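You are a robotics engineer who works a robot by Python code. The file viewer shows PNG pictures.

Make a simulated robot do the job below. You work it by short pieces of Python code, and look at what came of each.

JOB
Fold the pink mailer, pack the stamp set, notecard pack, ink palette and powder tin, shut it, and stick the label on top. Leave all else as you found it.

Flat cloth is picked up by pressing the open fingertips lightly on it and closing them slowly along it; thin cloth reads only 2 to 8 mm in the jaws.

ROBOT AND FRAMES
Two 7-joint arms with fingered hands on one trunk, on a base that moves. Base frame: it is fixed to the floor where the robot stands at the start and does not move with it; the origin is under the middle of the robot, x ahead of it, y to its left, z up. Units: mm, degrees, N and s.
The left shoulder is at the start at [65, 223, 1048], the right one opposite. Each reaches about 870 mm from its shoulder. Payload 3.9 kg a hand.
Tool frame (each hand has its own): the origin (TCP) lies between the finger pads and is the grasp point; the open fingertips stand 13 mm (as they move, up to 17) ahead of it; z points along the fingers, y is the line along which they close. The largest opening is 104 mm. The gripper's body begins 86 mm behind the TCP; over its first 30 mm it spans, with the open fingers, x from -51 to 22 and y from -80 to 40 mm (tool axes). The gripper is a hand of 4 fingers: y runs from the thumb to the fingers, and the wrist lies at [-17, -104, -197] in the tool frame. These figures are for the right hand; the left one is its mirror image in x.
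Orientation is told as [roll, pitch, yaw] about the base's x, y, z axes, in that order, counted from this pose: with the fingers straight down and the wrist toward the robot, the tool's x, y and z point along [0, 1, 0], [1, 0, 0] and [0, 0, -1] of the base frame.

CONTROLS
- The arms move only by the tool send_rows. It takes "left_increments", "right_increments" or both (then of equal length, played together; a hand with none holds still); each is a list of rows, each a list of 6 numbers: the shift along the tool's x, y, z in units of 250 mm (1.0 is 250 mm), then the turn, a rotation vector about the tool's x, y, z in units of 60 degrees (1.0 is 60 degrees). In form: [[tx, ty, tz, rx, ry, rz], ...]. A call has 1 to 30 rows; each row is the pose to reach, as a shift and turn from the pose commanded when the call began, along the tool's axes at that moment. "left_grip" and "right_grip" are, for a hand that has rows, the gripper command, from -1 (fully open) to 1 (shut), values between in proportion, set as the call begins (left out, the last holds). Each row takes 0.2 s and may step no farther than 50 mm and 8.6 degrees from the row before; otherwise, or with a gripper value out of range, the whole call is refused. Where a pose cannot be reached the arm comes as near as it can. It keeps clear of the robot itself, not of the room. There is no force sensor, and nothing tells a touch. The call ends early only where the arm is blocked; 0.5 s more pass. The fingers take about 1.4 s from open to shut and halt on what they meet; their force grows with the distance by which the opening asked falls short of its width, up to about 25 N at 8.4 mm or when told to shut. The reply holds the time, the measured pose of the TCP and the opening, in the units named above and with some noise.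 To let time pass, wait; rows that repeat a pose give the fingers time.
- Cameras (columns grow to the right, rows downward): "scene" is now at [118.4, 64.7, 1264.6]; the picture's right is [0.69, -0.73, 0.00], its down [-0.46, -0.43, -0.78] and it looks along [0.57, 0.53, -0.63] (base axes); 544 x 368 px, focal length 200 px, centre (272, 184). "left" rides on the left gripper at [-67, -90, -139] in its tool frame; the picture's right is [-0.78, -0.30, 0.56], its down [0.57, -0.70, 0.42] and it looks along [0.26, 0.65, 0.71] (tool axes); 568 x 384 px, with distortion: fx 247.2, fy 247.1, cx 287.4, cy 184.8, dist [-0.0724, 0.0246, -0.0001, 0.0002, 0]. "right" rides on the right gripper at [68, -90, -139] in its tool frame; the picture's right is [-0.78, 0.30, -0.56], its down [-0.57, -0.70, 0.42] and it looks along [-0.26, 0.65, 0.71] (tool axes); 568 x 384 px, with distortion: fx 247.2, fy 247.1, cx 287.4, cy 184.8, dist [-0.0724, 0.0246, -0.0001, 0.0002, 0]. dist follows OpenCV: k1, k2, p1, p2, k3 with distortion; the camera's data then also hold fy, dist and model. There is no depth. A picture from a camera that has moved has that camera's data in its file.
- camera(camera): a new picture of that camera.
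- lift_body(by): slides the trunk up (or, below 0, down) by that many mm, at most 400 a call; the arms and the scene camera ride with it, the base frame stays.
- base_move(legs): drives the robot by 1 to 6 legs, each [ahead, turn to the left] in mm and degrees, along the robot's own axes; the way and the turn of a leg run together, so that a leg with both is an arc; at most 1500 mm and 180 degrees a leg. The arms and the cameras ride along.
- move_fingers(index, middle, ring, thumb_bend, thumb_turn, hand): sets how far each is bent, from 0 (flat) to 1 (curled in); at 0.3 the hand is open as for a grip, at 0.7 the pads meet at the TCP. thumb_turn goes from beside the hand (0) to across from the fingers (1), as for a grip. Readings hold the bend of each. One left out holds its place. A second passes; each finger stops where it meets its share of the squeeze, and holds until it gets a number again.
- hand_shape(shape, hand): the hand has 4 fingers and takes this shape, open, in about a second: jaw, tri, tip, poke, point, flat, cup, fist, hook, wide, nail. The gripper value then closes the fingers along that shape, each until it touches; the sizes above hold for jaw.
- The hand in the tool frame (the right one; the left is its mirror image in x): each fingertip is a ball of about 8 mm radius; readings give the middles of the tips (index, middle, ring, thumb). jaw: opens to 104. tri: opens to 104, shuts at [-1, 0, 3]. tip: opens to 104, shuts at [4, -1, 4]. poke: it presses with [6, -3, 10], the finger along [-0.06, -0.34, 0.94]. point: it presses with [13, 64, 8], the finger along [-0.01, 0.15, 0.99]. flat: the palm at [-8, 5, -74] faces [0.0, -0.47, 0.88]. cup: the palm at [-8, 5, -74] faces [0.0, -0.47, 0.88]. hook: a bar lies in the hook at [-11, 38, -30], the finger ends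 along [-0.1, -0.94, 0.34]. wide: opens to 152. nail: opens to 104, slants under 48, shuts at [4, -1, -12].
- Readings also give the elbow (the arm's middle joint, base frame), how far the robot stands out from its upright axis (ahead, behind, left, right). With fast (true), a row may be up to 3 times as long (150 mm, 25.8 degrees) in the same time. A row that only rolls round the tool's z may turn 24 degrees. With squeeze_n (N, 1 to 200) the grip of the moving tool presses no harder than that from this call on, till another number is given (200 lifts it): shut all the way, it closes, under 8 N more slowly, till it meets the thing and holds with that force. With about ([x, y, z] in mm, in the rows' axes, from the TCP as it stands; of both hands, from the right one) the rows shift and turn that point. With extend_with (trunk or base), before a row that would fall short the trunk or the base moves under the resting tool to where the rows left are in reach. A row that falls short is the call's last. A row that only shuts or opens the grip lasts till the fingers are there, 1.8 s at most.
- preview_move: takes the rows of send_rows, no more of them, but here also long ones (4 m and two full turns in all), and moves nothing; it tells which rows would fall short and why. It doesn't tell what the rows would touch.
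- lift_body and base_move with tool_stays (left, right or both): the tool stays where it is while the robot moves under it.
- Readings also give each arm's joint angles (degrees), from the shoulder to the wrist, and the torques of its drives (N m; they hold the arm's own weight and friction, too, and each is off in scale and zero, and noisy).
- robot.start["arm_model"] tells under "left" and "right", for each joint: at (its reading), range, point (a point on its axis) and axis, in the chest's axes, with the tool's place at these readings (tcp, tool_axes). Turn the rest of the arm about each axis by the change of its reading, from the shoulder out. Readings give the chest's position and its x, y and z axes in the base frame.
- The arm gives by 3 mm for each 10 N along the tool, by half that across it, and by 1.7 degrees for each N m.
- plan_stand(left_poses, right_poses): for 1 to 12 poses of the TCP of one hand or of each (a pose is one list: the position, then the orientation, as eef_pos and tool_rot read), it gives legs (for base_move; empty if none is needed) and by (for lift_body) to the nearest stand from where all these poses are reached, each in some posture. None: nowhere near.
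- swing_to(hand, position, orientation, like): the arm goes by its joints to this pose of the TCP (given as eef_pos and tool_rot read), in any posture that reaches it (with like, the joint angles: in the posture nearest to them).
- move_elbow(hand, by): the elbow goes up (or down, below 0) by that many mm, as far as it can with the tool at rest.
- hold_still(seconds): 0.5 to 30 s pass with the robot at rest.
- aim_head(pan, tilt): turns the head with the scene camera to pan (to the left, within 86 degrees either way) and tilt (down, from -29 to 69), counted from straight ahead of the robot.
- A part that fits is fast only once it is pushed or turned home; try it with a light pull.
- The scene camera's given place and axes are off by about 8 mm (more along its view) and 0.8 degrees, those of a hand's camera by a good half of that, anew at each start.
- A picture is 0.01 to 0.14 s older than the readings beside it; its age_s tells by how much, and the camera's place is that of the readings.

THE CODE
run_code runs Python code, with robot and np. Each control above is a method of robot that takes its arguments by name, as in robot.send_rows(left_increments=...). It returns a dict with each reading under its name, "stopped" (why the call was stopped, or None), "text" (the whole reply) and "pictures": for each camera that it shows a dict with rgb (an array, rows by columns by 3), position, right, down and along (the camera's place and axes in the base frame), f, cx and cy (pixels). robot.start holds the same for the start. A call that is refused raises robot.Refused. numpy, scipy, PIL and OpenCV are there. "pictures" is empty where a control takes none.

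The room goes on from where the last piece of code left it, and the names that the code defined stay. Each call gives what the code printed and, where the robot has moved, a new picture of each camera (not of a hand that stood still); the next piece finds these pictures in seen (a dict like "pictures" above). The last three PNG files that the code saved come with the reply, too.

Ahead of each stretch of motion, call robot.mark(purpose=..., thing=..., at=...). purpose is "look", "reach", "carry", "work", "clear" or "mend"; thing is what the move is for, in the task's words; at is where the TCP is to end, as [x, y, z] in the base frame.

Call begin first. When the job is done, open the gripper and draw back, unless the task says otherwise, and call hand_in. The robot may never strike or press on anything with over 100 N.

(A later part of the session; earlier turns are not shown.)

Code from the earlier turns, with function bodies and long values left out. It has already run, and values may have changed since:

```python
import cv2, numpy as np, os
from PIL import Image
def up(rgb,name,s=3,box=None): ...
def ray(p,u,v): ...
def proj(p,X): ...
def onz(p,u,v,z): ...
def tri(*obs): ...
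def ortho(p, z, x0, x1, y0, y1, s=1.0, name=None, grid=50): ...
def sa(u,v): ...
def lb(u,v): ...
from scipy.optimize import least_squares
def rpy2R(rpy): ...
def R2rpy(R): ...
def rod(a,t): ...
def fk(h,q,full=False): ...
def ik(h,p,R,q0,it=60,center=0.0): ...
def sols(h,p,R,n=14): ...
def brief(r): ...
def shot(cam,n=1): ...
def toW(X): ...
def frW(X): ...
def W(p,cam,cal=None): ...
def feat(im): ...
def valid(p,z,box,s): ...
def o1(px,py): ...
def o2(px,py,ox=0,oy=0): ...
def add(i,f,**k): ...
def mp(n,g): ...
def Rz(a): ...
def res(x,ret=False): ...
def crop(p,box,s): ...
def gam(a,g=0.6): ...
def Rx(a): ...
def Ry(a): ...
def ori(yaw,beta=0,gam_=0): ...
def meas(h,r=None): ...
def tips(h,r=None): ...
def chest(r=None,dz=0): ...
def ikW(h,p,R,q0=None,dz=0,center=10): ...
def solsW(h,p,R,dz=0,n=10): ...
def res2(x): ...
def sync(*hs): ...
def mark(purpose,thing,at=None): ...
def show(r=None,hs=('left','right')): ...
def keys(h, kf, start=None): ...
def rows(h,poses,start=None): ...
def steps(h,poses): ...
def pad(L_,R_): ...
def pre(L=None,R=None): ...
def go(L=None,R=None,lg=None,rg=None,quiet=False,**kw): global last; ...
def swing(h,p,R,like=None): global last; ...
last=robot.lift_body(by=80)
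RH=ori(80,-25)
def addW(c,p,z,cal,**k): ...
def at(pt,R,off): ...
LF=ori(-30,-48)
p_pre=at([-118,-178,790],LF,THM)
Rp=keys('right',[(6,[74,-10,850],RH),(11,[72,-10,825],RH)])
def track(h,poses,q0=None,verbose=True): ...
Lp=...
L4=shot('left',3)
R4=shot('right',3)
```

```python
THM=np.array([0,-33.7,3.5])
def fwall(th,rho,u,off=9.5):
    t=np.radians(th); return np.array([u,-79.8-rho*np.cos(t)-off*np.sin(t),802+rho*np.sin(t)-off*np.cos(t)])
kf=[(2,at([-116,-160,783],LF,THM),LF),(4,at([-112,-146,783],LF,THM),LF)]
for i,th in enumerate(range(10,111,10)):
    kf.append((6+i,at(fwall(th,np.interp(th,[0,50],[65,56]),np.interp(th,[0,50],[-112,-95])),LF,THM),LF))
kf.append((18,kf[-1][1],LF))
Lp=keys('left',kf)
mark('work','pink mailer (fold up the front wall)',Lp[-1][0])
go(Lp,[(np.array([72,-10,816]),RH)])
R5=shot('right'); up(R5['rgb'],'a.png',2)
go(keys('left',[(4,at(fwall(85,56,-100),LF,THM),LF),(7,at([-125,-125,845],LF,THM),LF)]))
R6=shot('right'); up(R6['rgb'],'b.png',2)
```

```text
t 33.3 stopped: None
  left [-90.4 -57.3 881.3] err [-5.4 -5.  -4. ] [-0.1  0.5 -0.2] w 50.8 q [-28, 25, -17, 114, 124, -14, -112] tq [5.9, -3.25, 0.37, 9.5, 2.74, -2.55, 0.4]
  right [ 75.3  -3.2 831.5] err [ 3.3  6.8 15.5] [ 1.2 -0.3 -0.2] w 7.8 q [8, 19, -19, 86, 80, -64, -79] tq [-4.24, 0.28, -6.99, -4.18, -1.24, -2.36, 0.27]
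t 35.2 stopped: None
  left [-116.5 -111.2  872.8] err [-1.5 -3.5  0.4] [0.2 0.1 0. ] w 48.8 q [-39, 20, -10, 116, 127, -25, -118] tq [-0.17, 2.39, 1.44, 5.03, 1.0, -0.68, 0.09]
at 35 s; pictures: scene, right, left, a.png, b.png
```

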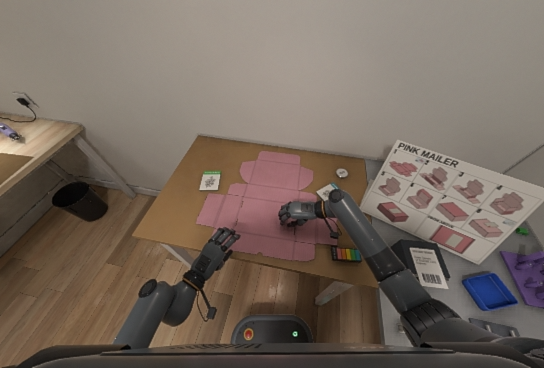

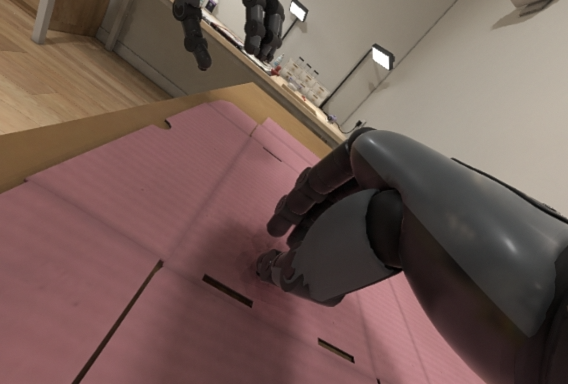

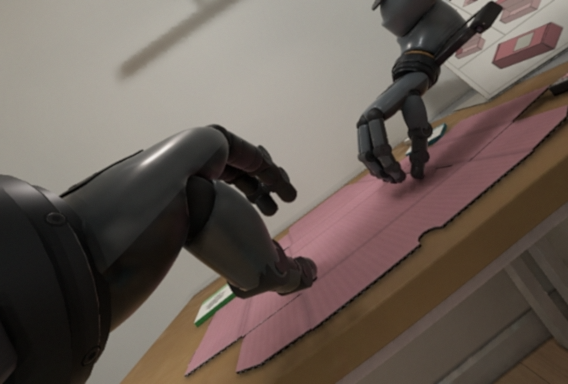

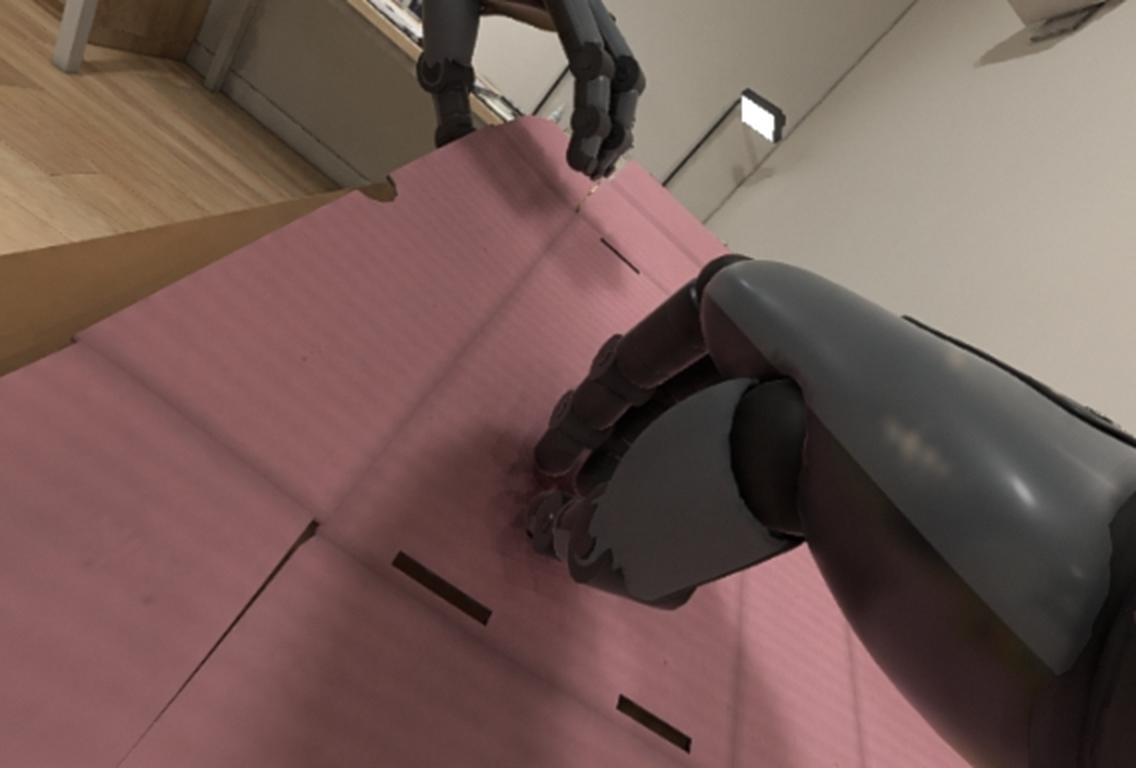

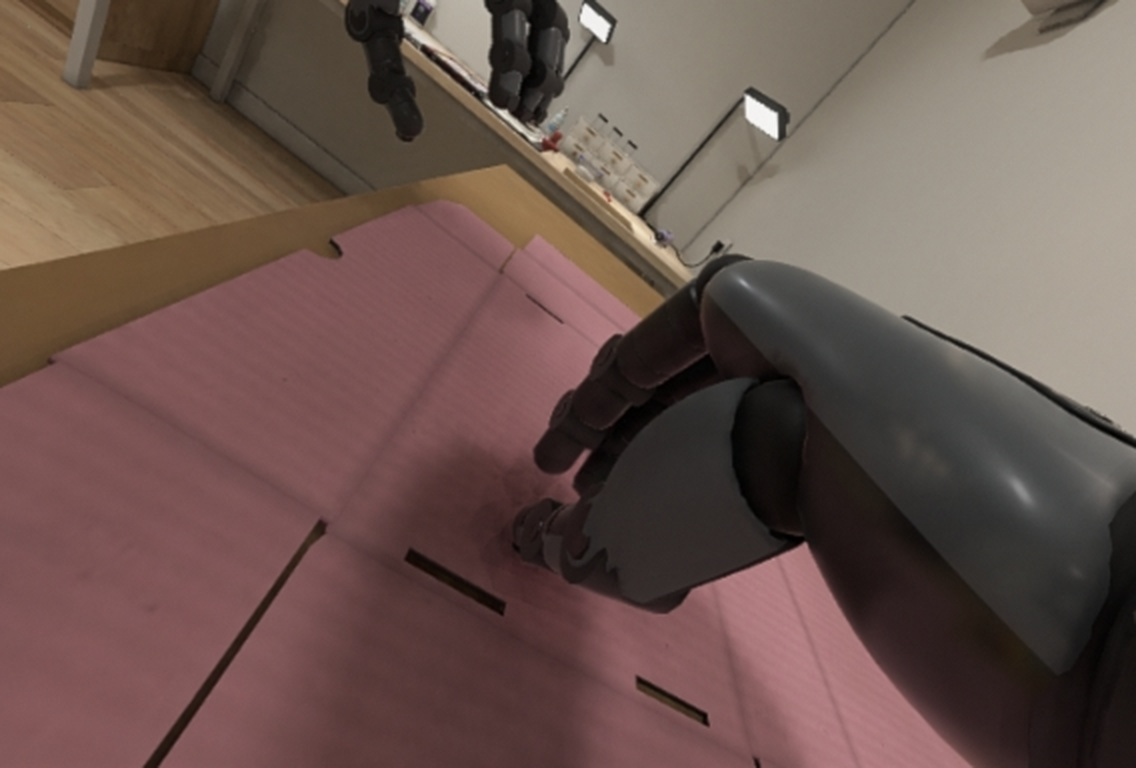

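```python
# folding model: flat coordinates (a,b); hinges (parent, point, axis)
HG={'F':('B',(0,-79),(-1,0)),'K':('B',(0,79),(1,0)),'D':('K',(0,151.5),(1,0)),'T':('D',(0,306),(1,0))}
PL={'B':[(-120,-79),(120,-79),(120,79),(-120,79)],'F':[(-117.5,-79),(117.5,-79),(117.5,-151.3),(11,-151.3),(0,-141.7),(-11,-151.3),(-117.5,-151.3)],
    'K':[(-117.5,79),(117.5,79),(117.5,151.5),(-117.5,151.5)],'D':[(-109.5,151.5),(109.5,151.5),(109.5,306),(-109.5,306)],
    'T':[(-105.5,306),(105.5,306),(105.5,357),(100,369),(89,373.5),(-89,373.5),(-100,369),(-105.5,357)]}
for sd_,sg in(('L',-1),('R',1)):
    m=lambda P_:[(sg*a,b) for a,b in P_]
    HG['eF'+sd_]=('F',(sg*117.5,0),(0,-sg)); PL['eF'+sd_]=m([(117.5,-82),(193,-82),(193,-135),(168,-146),(117.5,-148.5)])
    HG['eK'+sd_]=('K',(sg*117.5,0),(0,-sg)); PL['eK'+sd_]=m([(117.5,82),(193,82),(193,135),(168,146),(117.5,148.5)])
    HG['d'+sd_]=('D',(sg*109.5,0),(0,-sg)); PL['d'+sd_]=m([(109.5,154),(130,162),(150,182),(174,221),(174,278),(109.5,299)])
    HG['o'+sd_]=('B',(sg*120,0),(0,-sg)); PL['o'+sd_]=m([(120,-80.5),(194,-80.5),(194,80.5),(120,80.5)])
    HG['s'+sd_]=('o'+sd_,(sg*194,0),(0,-sg)); PL['s'+sd_]=m([(194,-76.5),(201,-76.5),(201,76.5),(194,76.5)])
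    HG['i'+sd_]=('s'+sd_,(sg*201,0),(0,-sg)); PL['i'+sd_]=m([(201,-76.5),(272.5,-73.3),(272.5,73.3),(201,76.5)])
HZ=-1.5
ST=dict(u=0.7,v=-0.8,z=803.,yaw=0.,rx=0.,ry=0.,**{k:0. for k in HG})
def pT(n,st):
    if n=='B': return Rz(st['yaw'])@Rx(st['rx'])@Ry(st['ry']),np.array([st['u'],st['v'],st['z']])
    par,c,a=HG[n]; R,t=pT(par,st); c=np.array([*c,HZ]); Rh=rod(np.array([*a,0.]),np.radians(st[n]))
    return R@Rh,t+R@(c-Rh@c)
def P3(n,a,b,h=0,st=None):
    R,t=pT(n,st or ST); return R@np.array([a,b,h],float)+t
def N3(n,st=None): return pT(n,st or ST)[0][:,2]
def overlay(p,cam,name,st=None,s=2,box=None,g=0.8,only=None,extra=None,draw=True):
    st=st or ST; q=W(p,cam); H_,W_=p['rgb'].shape[:2]; box=box or(0,0,W_,H_)
    im=np.ascontiguousarray(gam(crop(p,box,s),g))
    def line(A,B,col):
        uv=proj(q,np.linspace(A,B,12)); ok=(np.abs(uv-[284,190])<450).all(1); uv=((uv-box[:2]+.5)*s*8-4).astype(np.int32)
        for i in range(11):
            if ok[i] and ok[i+1]: cv2.line(im,tuple(map(int,uv[i])),tuple(map(int,uv[i+1])),col,1,cv2.LINE_AA,3)
    if draw:
      for n,Pl in PL.items():
        if only and n not in only: continue
        X=[P3(n,a,b,0,st) for a,b in Pl]
        for i in range(len(X)): line(X[i],X[(i+1)%len(X)],(0,255,0) if n[0] in'BDe' else(0,255,255))
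      for a in(-115,115):
        for b in(-42,42): line(P3('B',a,b-16,0,st),P3('B',a,b+16,0,st),(255,255,0))
    for X in extra if extra is not None else []:
        uv=(proj(q,X)-box[:2]+.5)*s; cv2.circle(im,tuple(int(a) for a in uv),3,(255,0,0),-1)
    if name: Image.fromarray(im).save(name)
    return im
def fit(obs,free,st=None,prior=None):
    st=dict(st or ST); prior=prior or {}
    qs=[(W(p,c),n,fl,np.array(uv,float)) for p,c,n,fl,uv in obs]
    def f(x):
        s_=dict(st,**dict(zip(free,x)))
        return np.r_[np.concatenate([proj(q,P3(n,*fl,st=s_) if len(fl)==3 else P3(n,*fl,0,s_))-uv for q,n,fl,uv in qs]),[(s_[k]-m)/sg for k,(m,sg) in prior.items()]]
    s=least_squares(f,[st[k] for k in free],loss='soft_l1',f_scale=1.5); st.update(zip(free,s.x))
    sd=np.sqrt(np.diag(np.linalg.pinv(s.jac.T@s.jac)))
    print({k:(round(float(a),1),round(float(b),1)) for k,a,b in zip(free,s.x,sd)},'res',np.round(f(s.x),1).tolist()); return st
def O(p,c,lst,s=1,box=(0,0)): return [(p,c,n,fl,(box[0]+(uv[0]+.5)/s-.5,box[1]+(uv[1]+.5)/s-.5)) for n,fl,uv in lst]
s5=fit(O(R5,'right',[('B',(115,-58),(396,559)),('B',(115,-26),(489,618)),('B',(115,26),(619,702)),('B',(115,58),(690,746)),('B',(-115,-58),(601,239)),('B',(-115,-26),(638,272)),('B',(119,-80.5),(316,523)),('B',(-119,-80.5),(578,210)),('F',(117.5,-151.3),(73,338)),('F',(-11,-151.3),(390,177)),('F',(11,-151.3),(354,190))],2),['u','v','z','yaw','rx','ry','F'])
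s6=fit(O(R6,'right',[('B',(115,-58),(409,555)),('B',(115,-26),(503,608)),('B',(115,26),(637,683)),('B',(115,58),(708,719)),('B',(-115,-58),(527,294)),('B',(-115,-26),(562,322)),('B',(119,-80.5),(323,522)),('B',(-119,-80.5),(502,271)),('F',(117.5,-151.3),(48,359)),('F',(-11,-151.3),(333,239)),('F',(11,-151.3),(305,250))],2),['u','v','z','yaw','rx','ry','F'])
ST.update(s6); S6=shot('scene',2); L6=shot('left',2)
overlay(R5,'right','a.png',s5); overlay(L6,'left','b.png'); overlay(S6,'scene','c.png',s=5,box=(170,130,400,290));
```

```text
{'u': (12.5, 0.4), 'v': (39.1, 0.3), 'z': (841.2, 0.5), 'yaw': (-14.2, 0.2), 'rx': (-0.6, 0.5), 'ry': (17.3, 0.3), 'F': (3.9, 1.3)} res [-0.0, -0.4, -0.6, 0.4, 0.1, 0.4, -0.0, 0.5, 0.1, -0.9, 0.1, -0.4, 0.5, 0.1, -1.0, 0.2, 0.6, -0.4, -1.5, -0.7, 0.5, 0.9]
{'u': (2.1, 0.4), 'v': (26.3, 0.3), 'z': (805.1, 0.6), 'yaw': (-10.8, 0.2), 'rx': (0.1, 0.5), 'ry': (0.1, 0.2), 'F': (-1.0, 0.9)} res [-1.5, -0.4, -0.2, 0.6, 0.4, 0.0, 0.4, 1.0, -0.3, -0.6, 0.5, -0.5, 0.6, -0.0, -0.6, -0.2, 1.5, -0.3, -1.6, 0.1, -0.6, 0.1]
at 35 s; pictures: a.png, b.png, c.png
```

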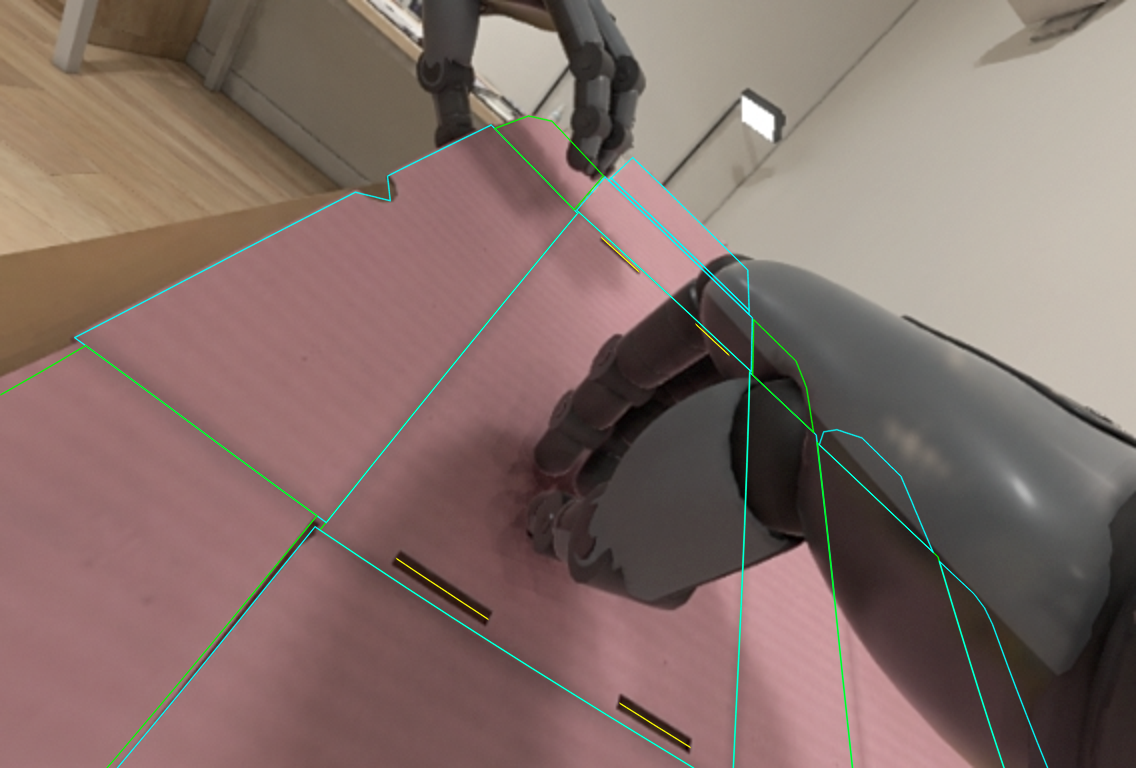

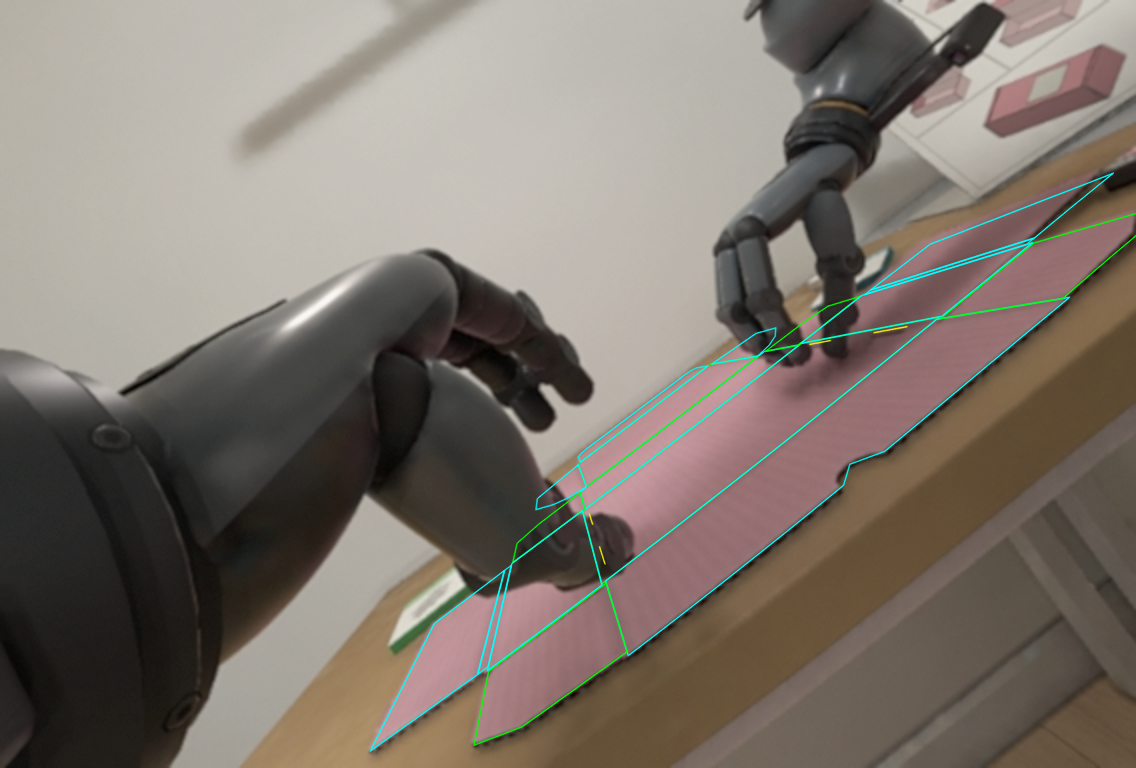

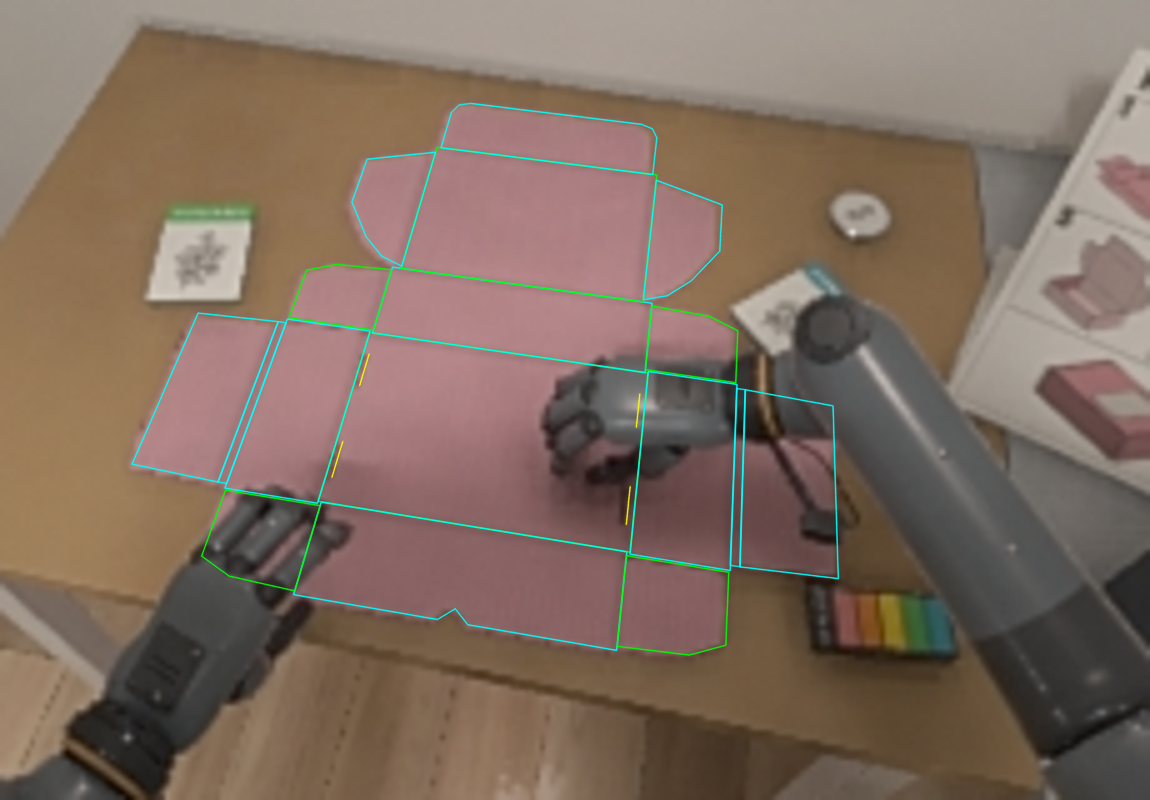

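```python
R6b=shot('right',3); L6=shot('left',3)
overlay(L6,'left','a.png',s=5,box=(170,200,450,384),draw=False)
overlay(L6,'left','b.png',s=5,box=(380,60,568,260),draw=False)
overlay(R6b,'right','c.png',s=4,box=(0,70,380,384),draw=False);
last=robot.hold_still(seconds=0.5); show()
```

```text
t 35.7 stopped: None
  left [-114.6 -110.2  873.4] err [ 0.4 -2.5  1. ] [ 0.   0.1 -0.2] w 49.9 q [-39, 20, -10, 116, 127, -25, -118] tq [-0.42, 2.34, 1.77, 5.17, 1.12, -0.71, 0.06]
  right [ 71.  -11.3 822.9] err [-1.  -1.3  6.9] [-0.3 -0.1 -0.1] w 7.2 q [8, 19, -20, 86, 80, -64, -79] tq [8.44, 2.3, 2.84, 4.84, -1.54, 0.94, -0.57]
at 36 s; pictures: scene, a.png, b.png, c.png
```

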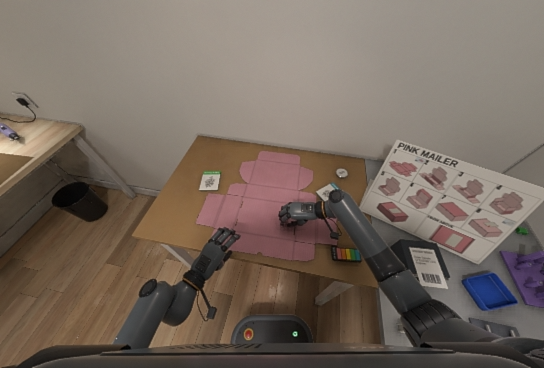

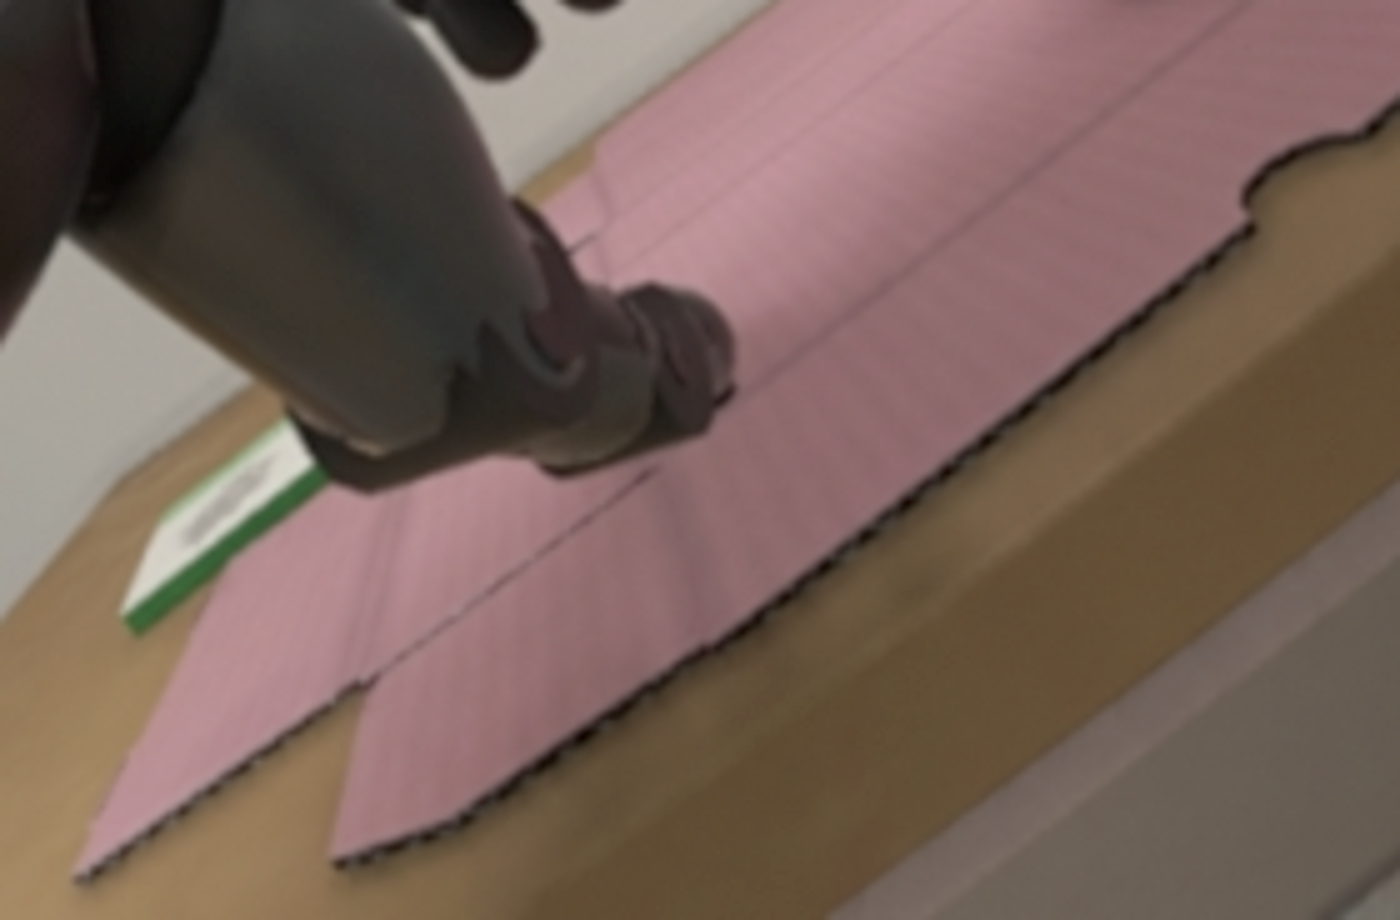

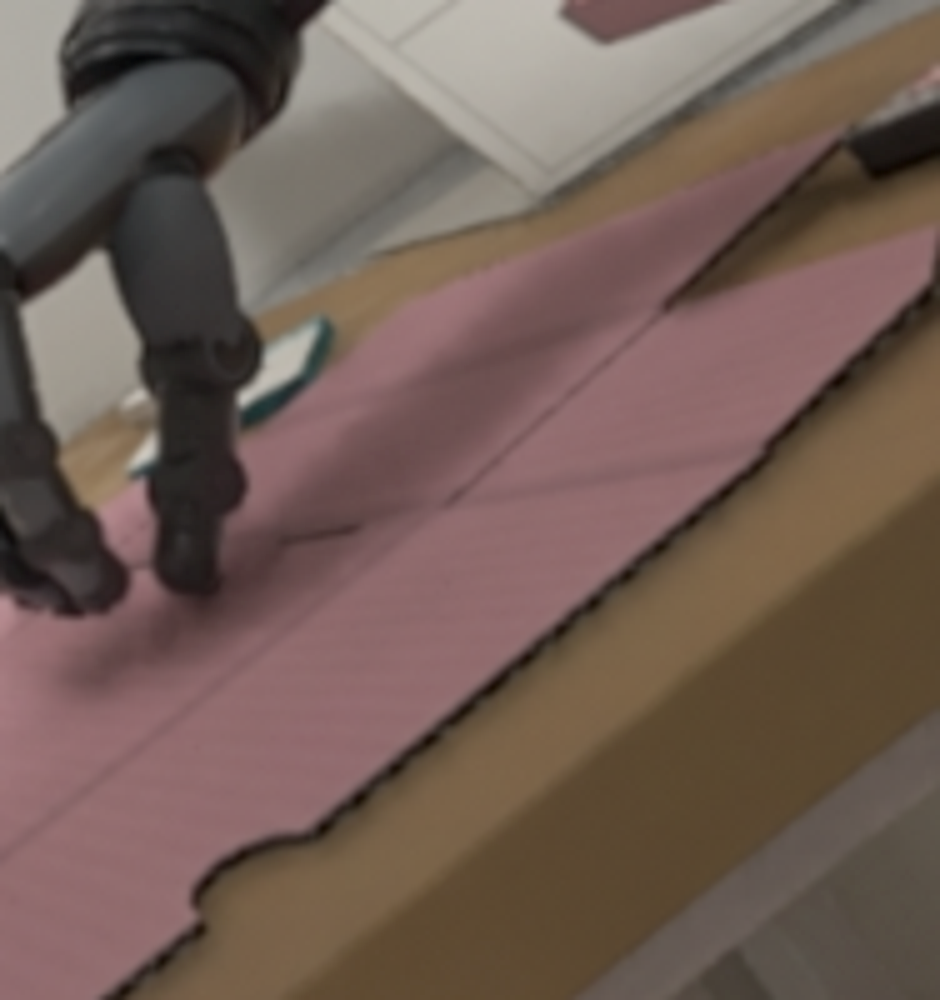

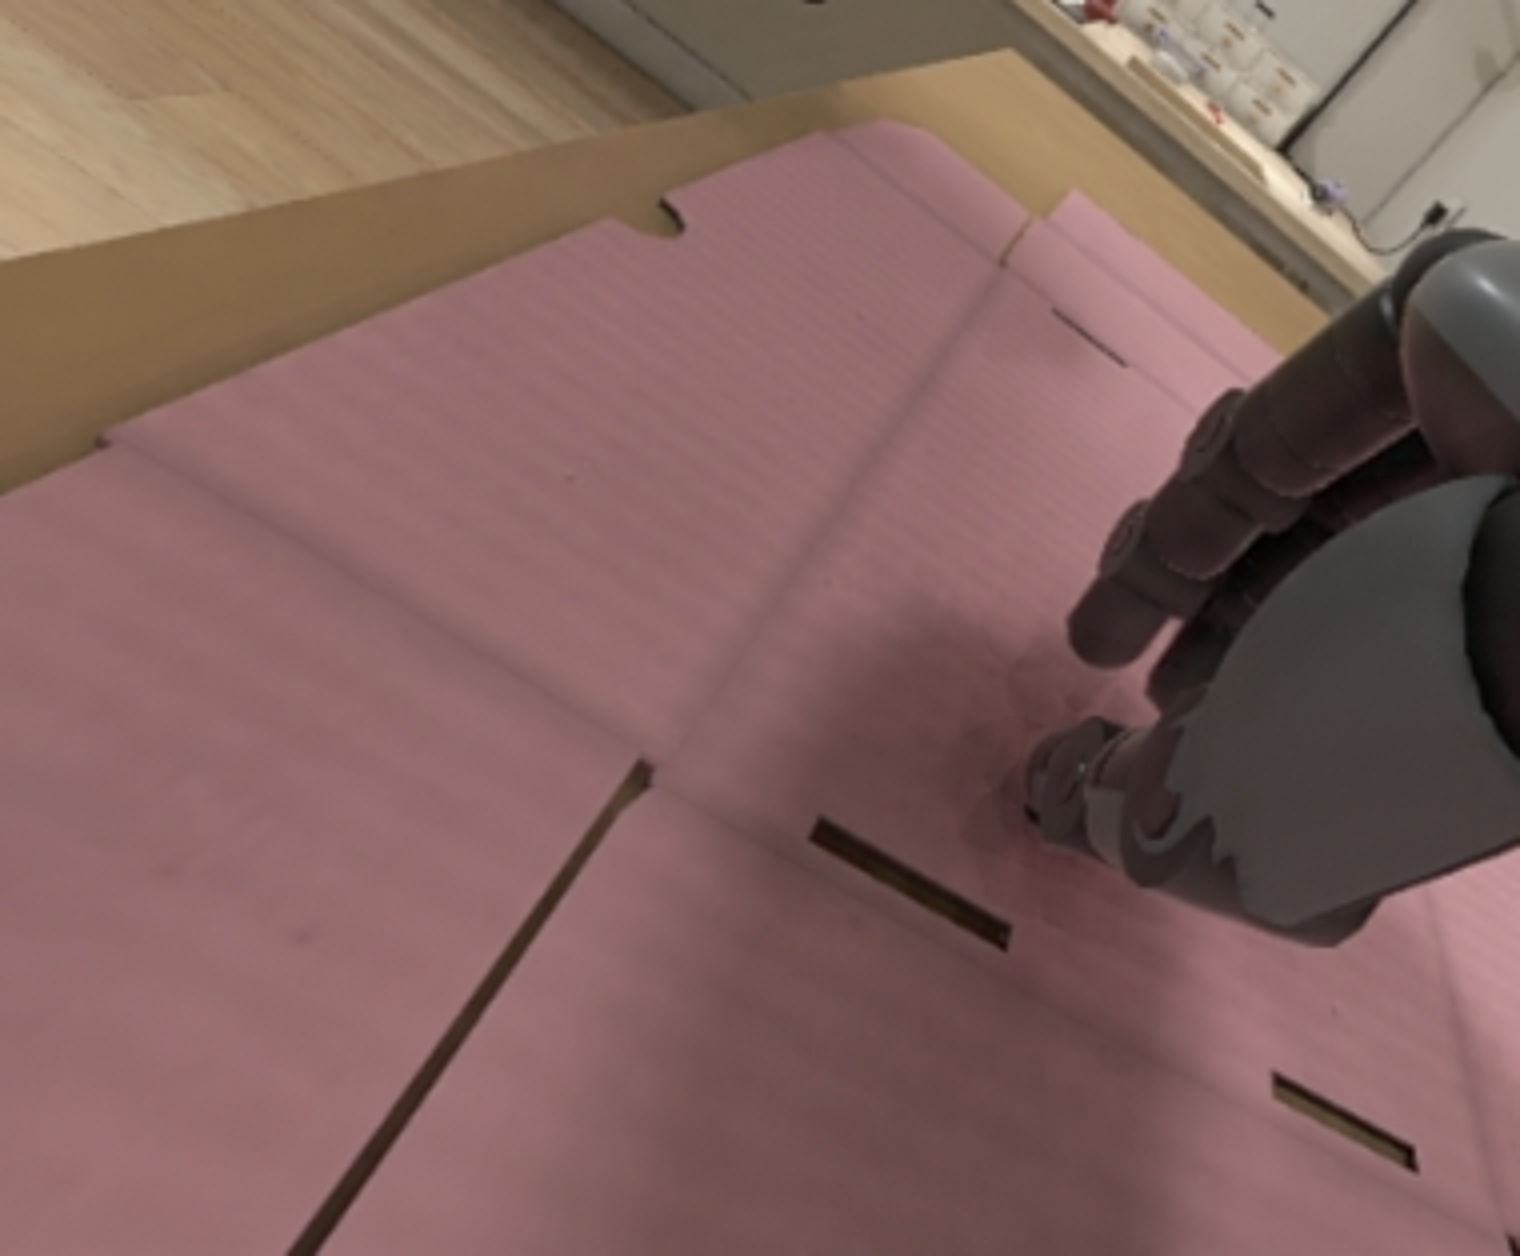

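```python
print(last['right_fingertips'],tips('right')[3],last['right_bend'])
ob=O(R6b,'right',[('B',(115,-58),(815,828)),('B',(115,-26),(1008,937)),('B',(115,26),(1274,1085)),('B',(115,58),(1416,1158)),('B',(-115,-58),(1052,309)),('B',(-115,-26),(1126,366)),('B',(119,-80.5),(650,770)),('B',(-119,-80.5),(1002,263)),('F',(117.5,-151.3),(96,436)),('F',(-11,-151.3),(664,196)),('F',(11,-151.3),(609,218)),('F',(-117.5,-151.3),(824,130)),('iL',(-272.5,-73.3),(1075,187))],4,(0,70))
ob+=O(L6,'left',[('iL',(-272.5,-73.3),(74,875)),('eFL',(-193,-135),(330,858)),('F',(-11,-151.3),(1252,219)),('F',(11,-151.3),(1366,127))],5,(170,200))
ob+=O(L6,'left',[('iR',(272.5,-73.3),(842,128)),('B',(115,-58),(360,528)),('B',(115,-26),(283,542)),('F',(117.5,-151.3),(768,447))],5,(380,60))
ST=fit(ob,['u','v','z','yaw','rx','ry','F','oR'])
def enh(a): 
    a=a.astype(float); g=cv2.GaussianBlur(a,(0,0),25); return np.clip(128+(a-g)*7,0,255).astype(np.uint8)
Image.fromarray(np.vstack([np.hstack([gam(crop(p,(200,190,330,310),5)) for p in(R4,R6b)]),np.hstack([enh(crop(p,(200,190,330,310),5)) for p in(R4,R6b)])])).save('a.png')
```

```text
[[7.6, 10.3, 4.0], [-11.3, 9.7, 3.9], [-30.5, 10.4, 0.7], [0.8, -15.1, 4.3]] [ 82.59 -14.18 812.67] [0.68, 0.68, 0.68, 0.66, 1.0]
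{'u': (1.3, 0.3), 'v': (26.6, 0.2), 'z': (804.5, 0.5), 'yaw': (-10.7, 0.1), 'rx': (0.3, 0.4), 'ry': (0.3, 0.1), 'F': (0.0, 0.8), 'oR': (2.7, 1.2)} res [-0.4, 0.8, -0.6, 0.5, 0.1, -0.1, -0.1, 0.3, 0.2, -0.8, 0.0, -1.0, 0.3, -0.5, -0.1, -0.3, 3.8, 0.7, -0.3, 0.5, 0.5, 0.6, 0.2, -0.4, -0.3, -0.3, -0.4, 1.0, -0.1, 0.9, 0.5, -1.2, -1.6, 0.2, 4.1, -1.8, 1.4, -1.2, -0.1, -1.1, 0.2, -0.3]
at 36 s; pictures: a.png
```

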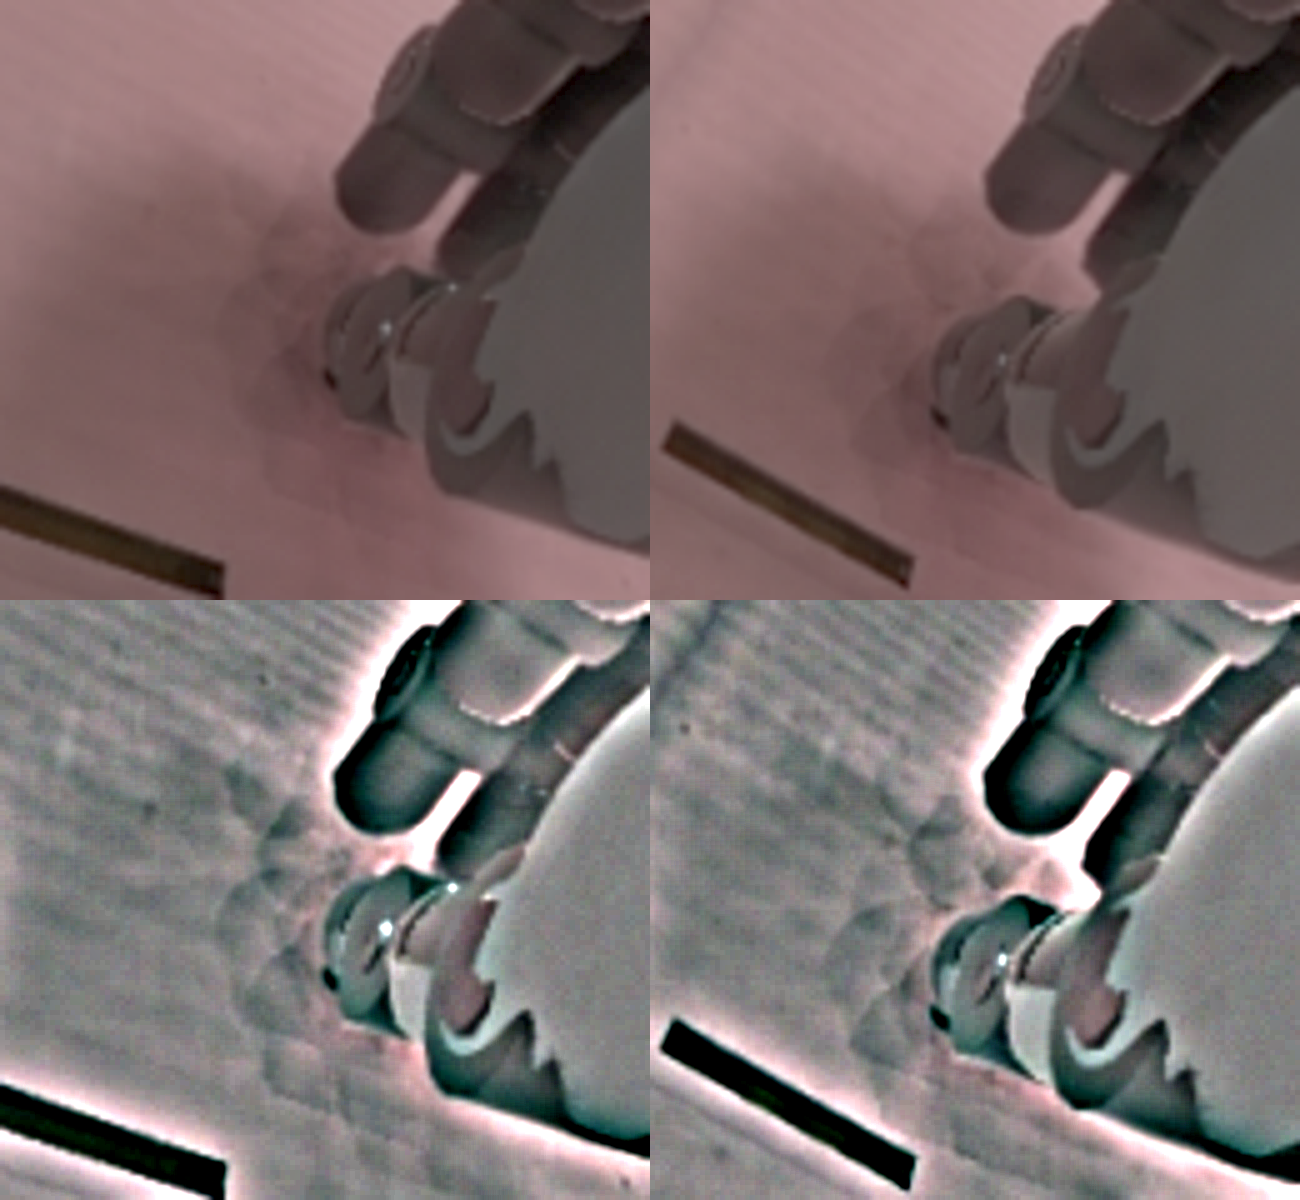

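```python
ST.update(z=803.5,rx=0,ry=0,F=0)
def B(a,b,z): 
    p=Rz(ST['yaw'])@np.array([a,b,0.])+[ST['u'],ST['v'],0]; p[2]=z; return p
def oB(yaw,beta=0,g=0): return ori(yaw+ST['yaw'],beta,g)
NL=np.array([1,-42,11.8]); LN=oB(0,-55,-10)
hp=B(0,-8,0)
Rp=keys('right',[(2,[70,-9,832],RH),(6,hp+[0,0,832],RH),(9,hp+[0,0,812],RH)])
Lp=keys('left',[(6,at(B(-88,-172,818),LN,NL),LN),(9,at(B(-85,-163,803),LN,NL),LN),(11,at(B(-85,-160,799),LN,NL),LN)])
track('left',Lp); pre(Lp,Rp)
print(at([0,0,0],LN,NL), [(LN@(np.array(o)-NL)).round() for o in([17,-104,-197],[-67,-90,-139],[-10.6,33,4])])
```

```text
0 [-41, 15, -8, 114, 127, -27, -119] 0.0 [-268. -596. 1099.]
3 [-44, -1, -3, 110, 128, -34, -125] 0.0 [-191. -603. 1098.]
6 [-45, -11, 0, 105, 130, -39, -130] 0.0 [-145. -593. 1099.]
9 [-42, -12, 2, 102, 129, -40, -131] 0.0 [-140. -580. 1092.]
10 [-42, -13, 2, 101, 129, -41, -131] 0.0 [-139. -578. 1091.]
steps {'left': (np.float64(7.2), np.float64(3.9)), 'right': (np.float64(25.8), np.float64(0.0))} 11
every row is in reach
left fingertips at the last pose, as now bent (base frame): [[658.0, 324.0, 866.0], [638.0, 319.0, 862.0], [618.0, 312.0, 861.0], [667.0, 286.0, 810.0]]
right fingertips at the last pose, as now bent (base frame): [[706.0, 447.0, 812.0], [701.0, 465.0, 812.0], [696.0, 483.0, 816.0], [726.0, 459.0, 802.0]]
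[-3.38 15.32 40.72] [array([ -66., -198.,   65.]), array([  30., -159.,   58.]), array([ 7., 36., 67.])]
at 36 s; pictures: scene
```

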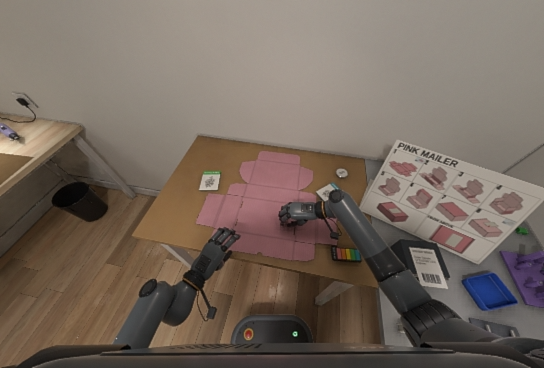

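```python
mark('mend','pink mailer (hold nearer, thumbnail to the front wall)',Lp[-1][0])
go(Lp,Rp); print(tips('left')[3],tips('right')[3],last['left_fingertips'][3])
L7=shot('left',2); overlay(L7,'left','a.png',s=7,box=(250,215,390,335),draw=False)
go(keys('left',[(2,at(B(-85,-153,799),LN,NL),LN),(4,at(B(-85,-147,799),LN,NL),LN)])); print(tips('left')[3],last['left_fingertips'][3])
L8=shot('left',2); overlay(L8,'left','b.png',s=7,box=(250,215,390,335),draw=False)
R8=shot('right',2); overlay(R8,'right','c.png',s=4,box=(0,0,300,250))
```

```text
t 39.1 stopped: None
  left [-114.5  -98.9  840.3] err [0.8 0.6 0.6] [ 0.1  0.1 -0.4] w 49.9 q [-40, -1, -4, 98, 149, -36, -143] tq [-0.87, -0.5, -0.52, 4.72, 1.37, -1.45, 0.02]
  right [  0.1  19.2 819.4] err [0.3 0.4 7.4] [ 0.1 -0.  -0. ] w 6.2 q [17, 14, -27, 76, 79, -57, -77] tq [7.72, 0.19, 0.53, 4.0, -1.12, -0.08, -0.17]
[-111.78 -116.93  811.44] [  7.05  18.58 814.27] [-1.1, -34.0, 2.8]
t 40.4 stopped: None
  left [-113.7  -87.7  840.3] err [-0.8 -1.   0.6] [ 0.1 -0.  -0.3] w 49.8 q [-38, -1, -4, 98, 148, -35, -142] tq [-0.74, -0.14, -0.55, 4.55, 1.29, -1.2, -0.02]
[-110.9  -105.75  811.44] [-1.1, -34.0, 2.8]
code20:28: RuntimeWarning: invalid value encountered in cast
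  uv=proj(q,np.linspace(A,B,12)); ok=(np.abs(uv-[284,190])<450).all(1); uv=((uv-box[:2]+.5)*s*8-4).astype(np.int32)
at 40 s; pictures: scene, right, left, a.png, b.png, c.png
```

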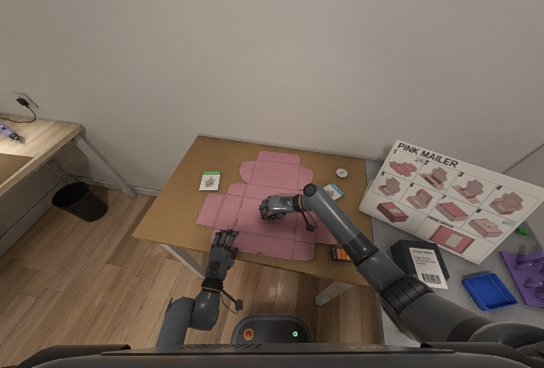

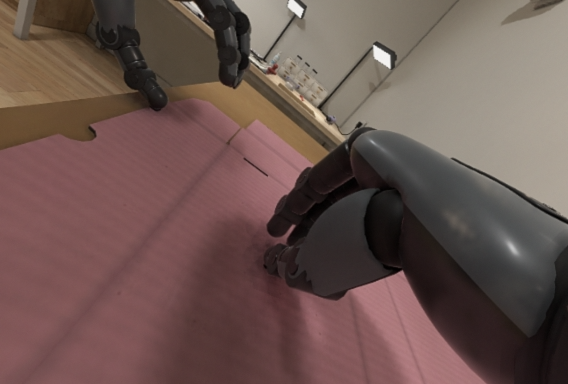

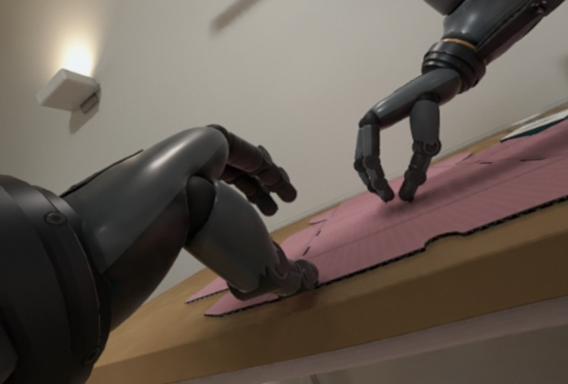

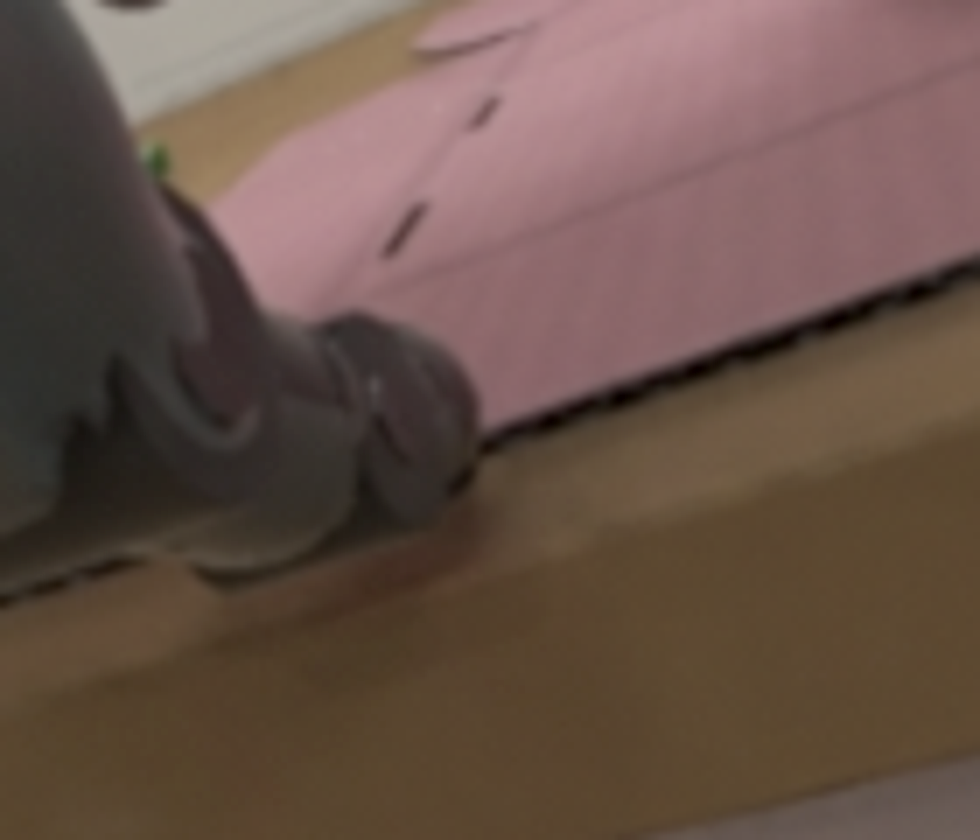

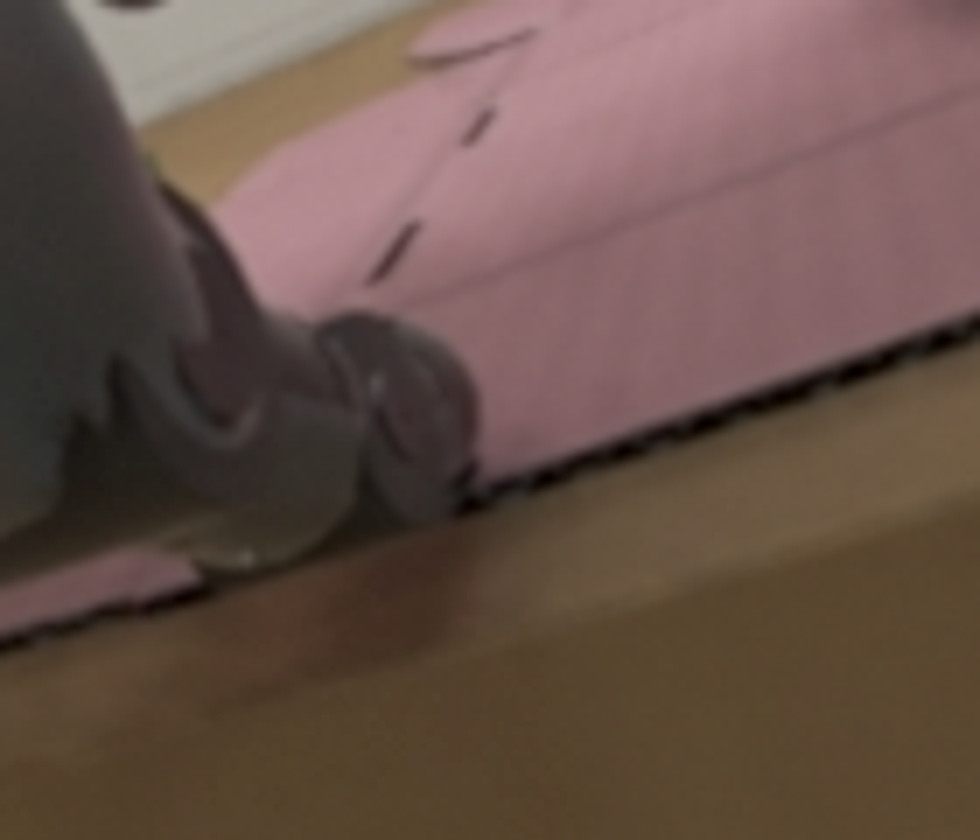

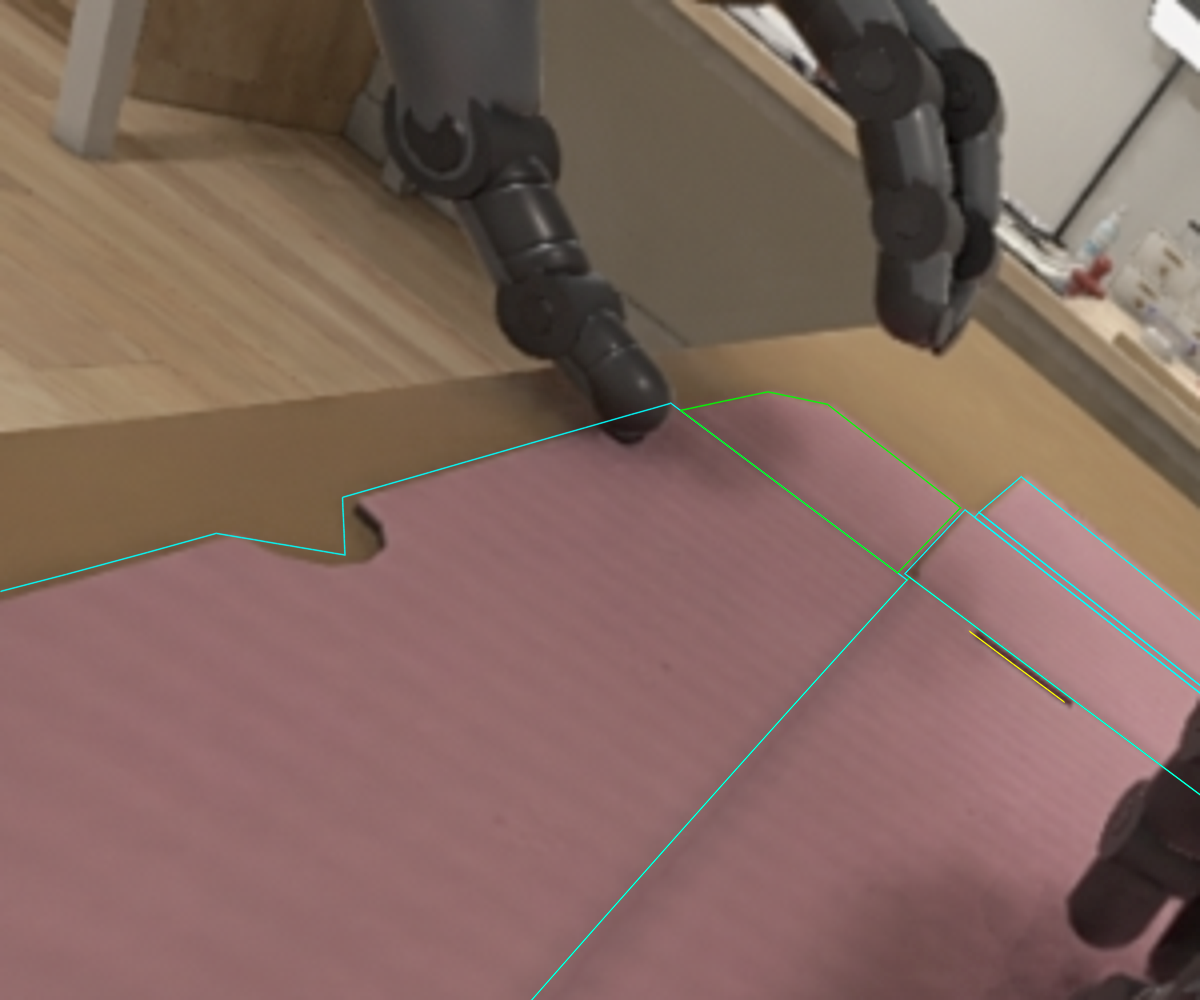

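```python
import warnings; warnings.filterwarnings('ignore')
overlay(L8,'left','a.png',s=4,box=(170,150,568,350),draw=False)
overlay(R8,'right','b.png',s=10,box=(80,20,200,150),draw=False,extra=[tips('left')[3]])
overlay(L8,'left','c.png',s=10,box=(340,100,470,230),draw=False,extra=[tips('right')[3]]);
```

```text
at 40 s; pictures: a.png, b.png, c.png
```

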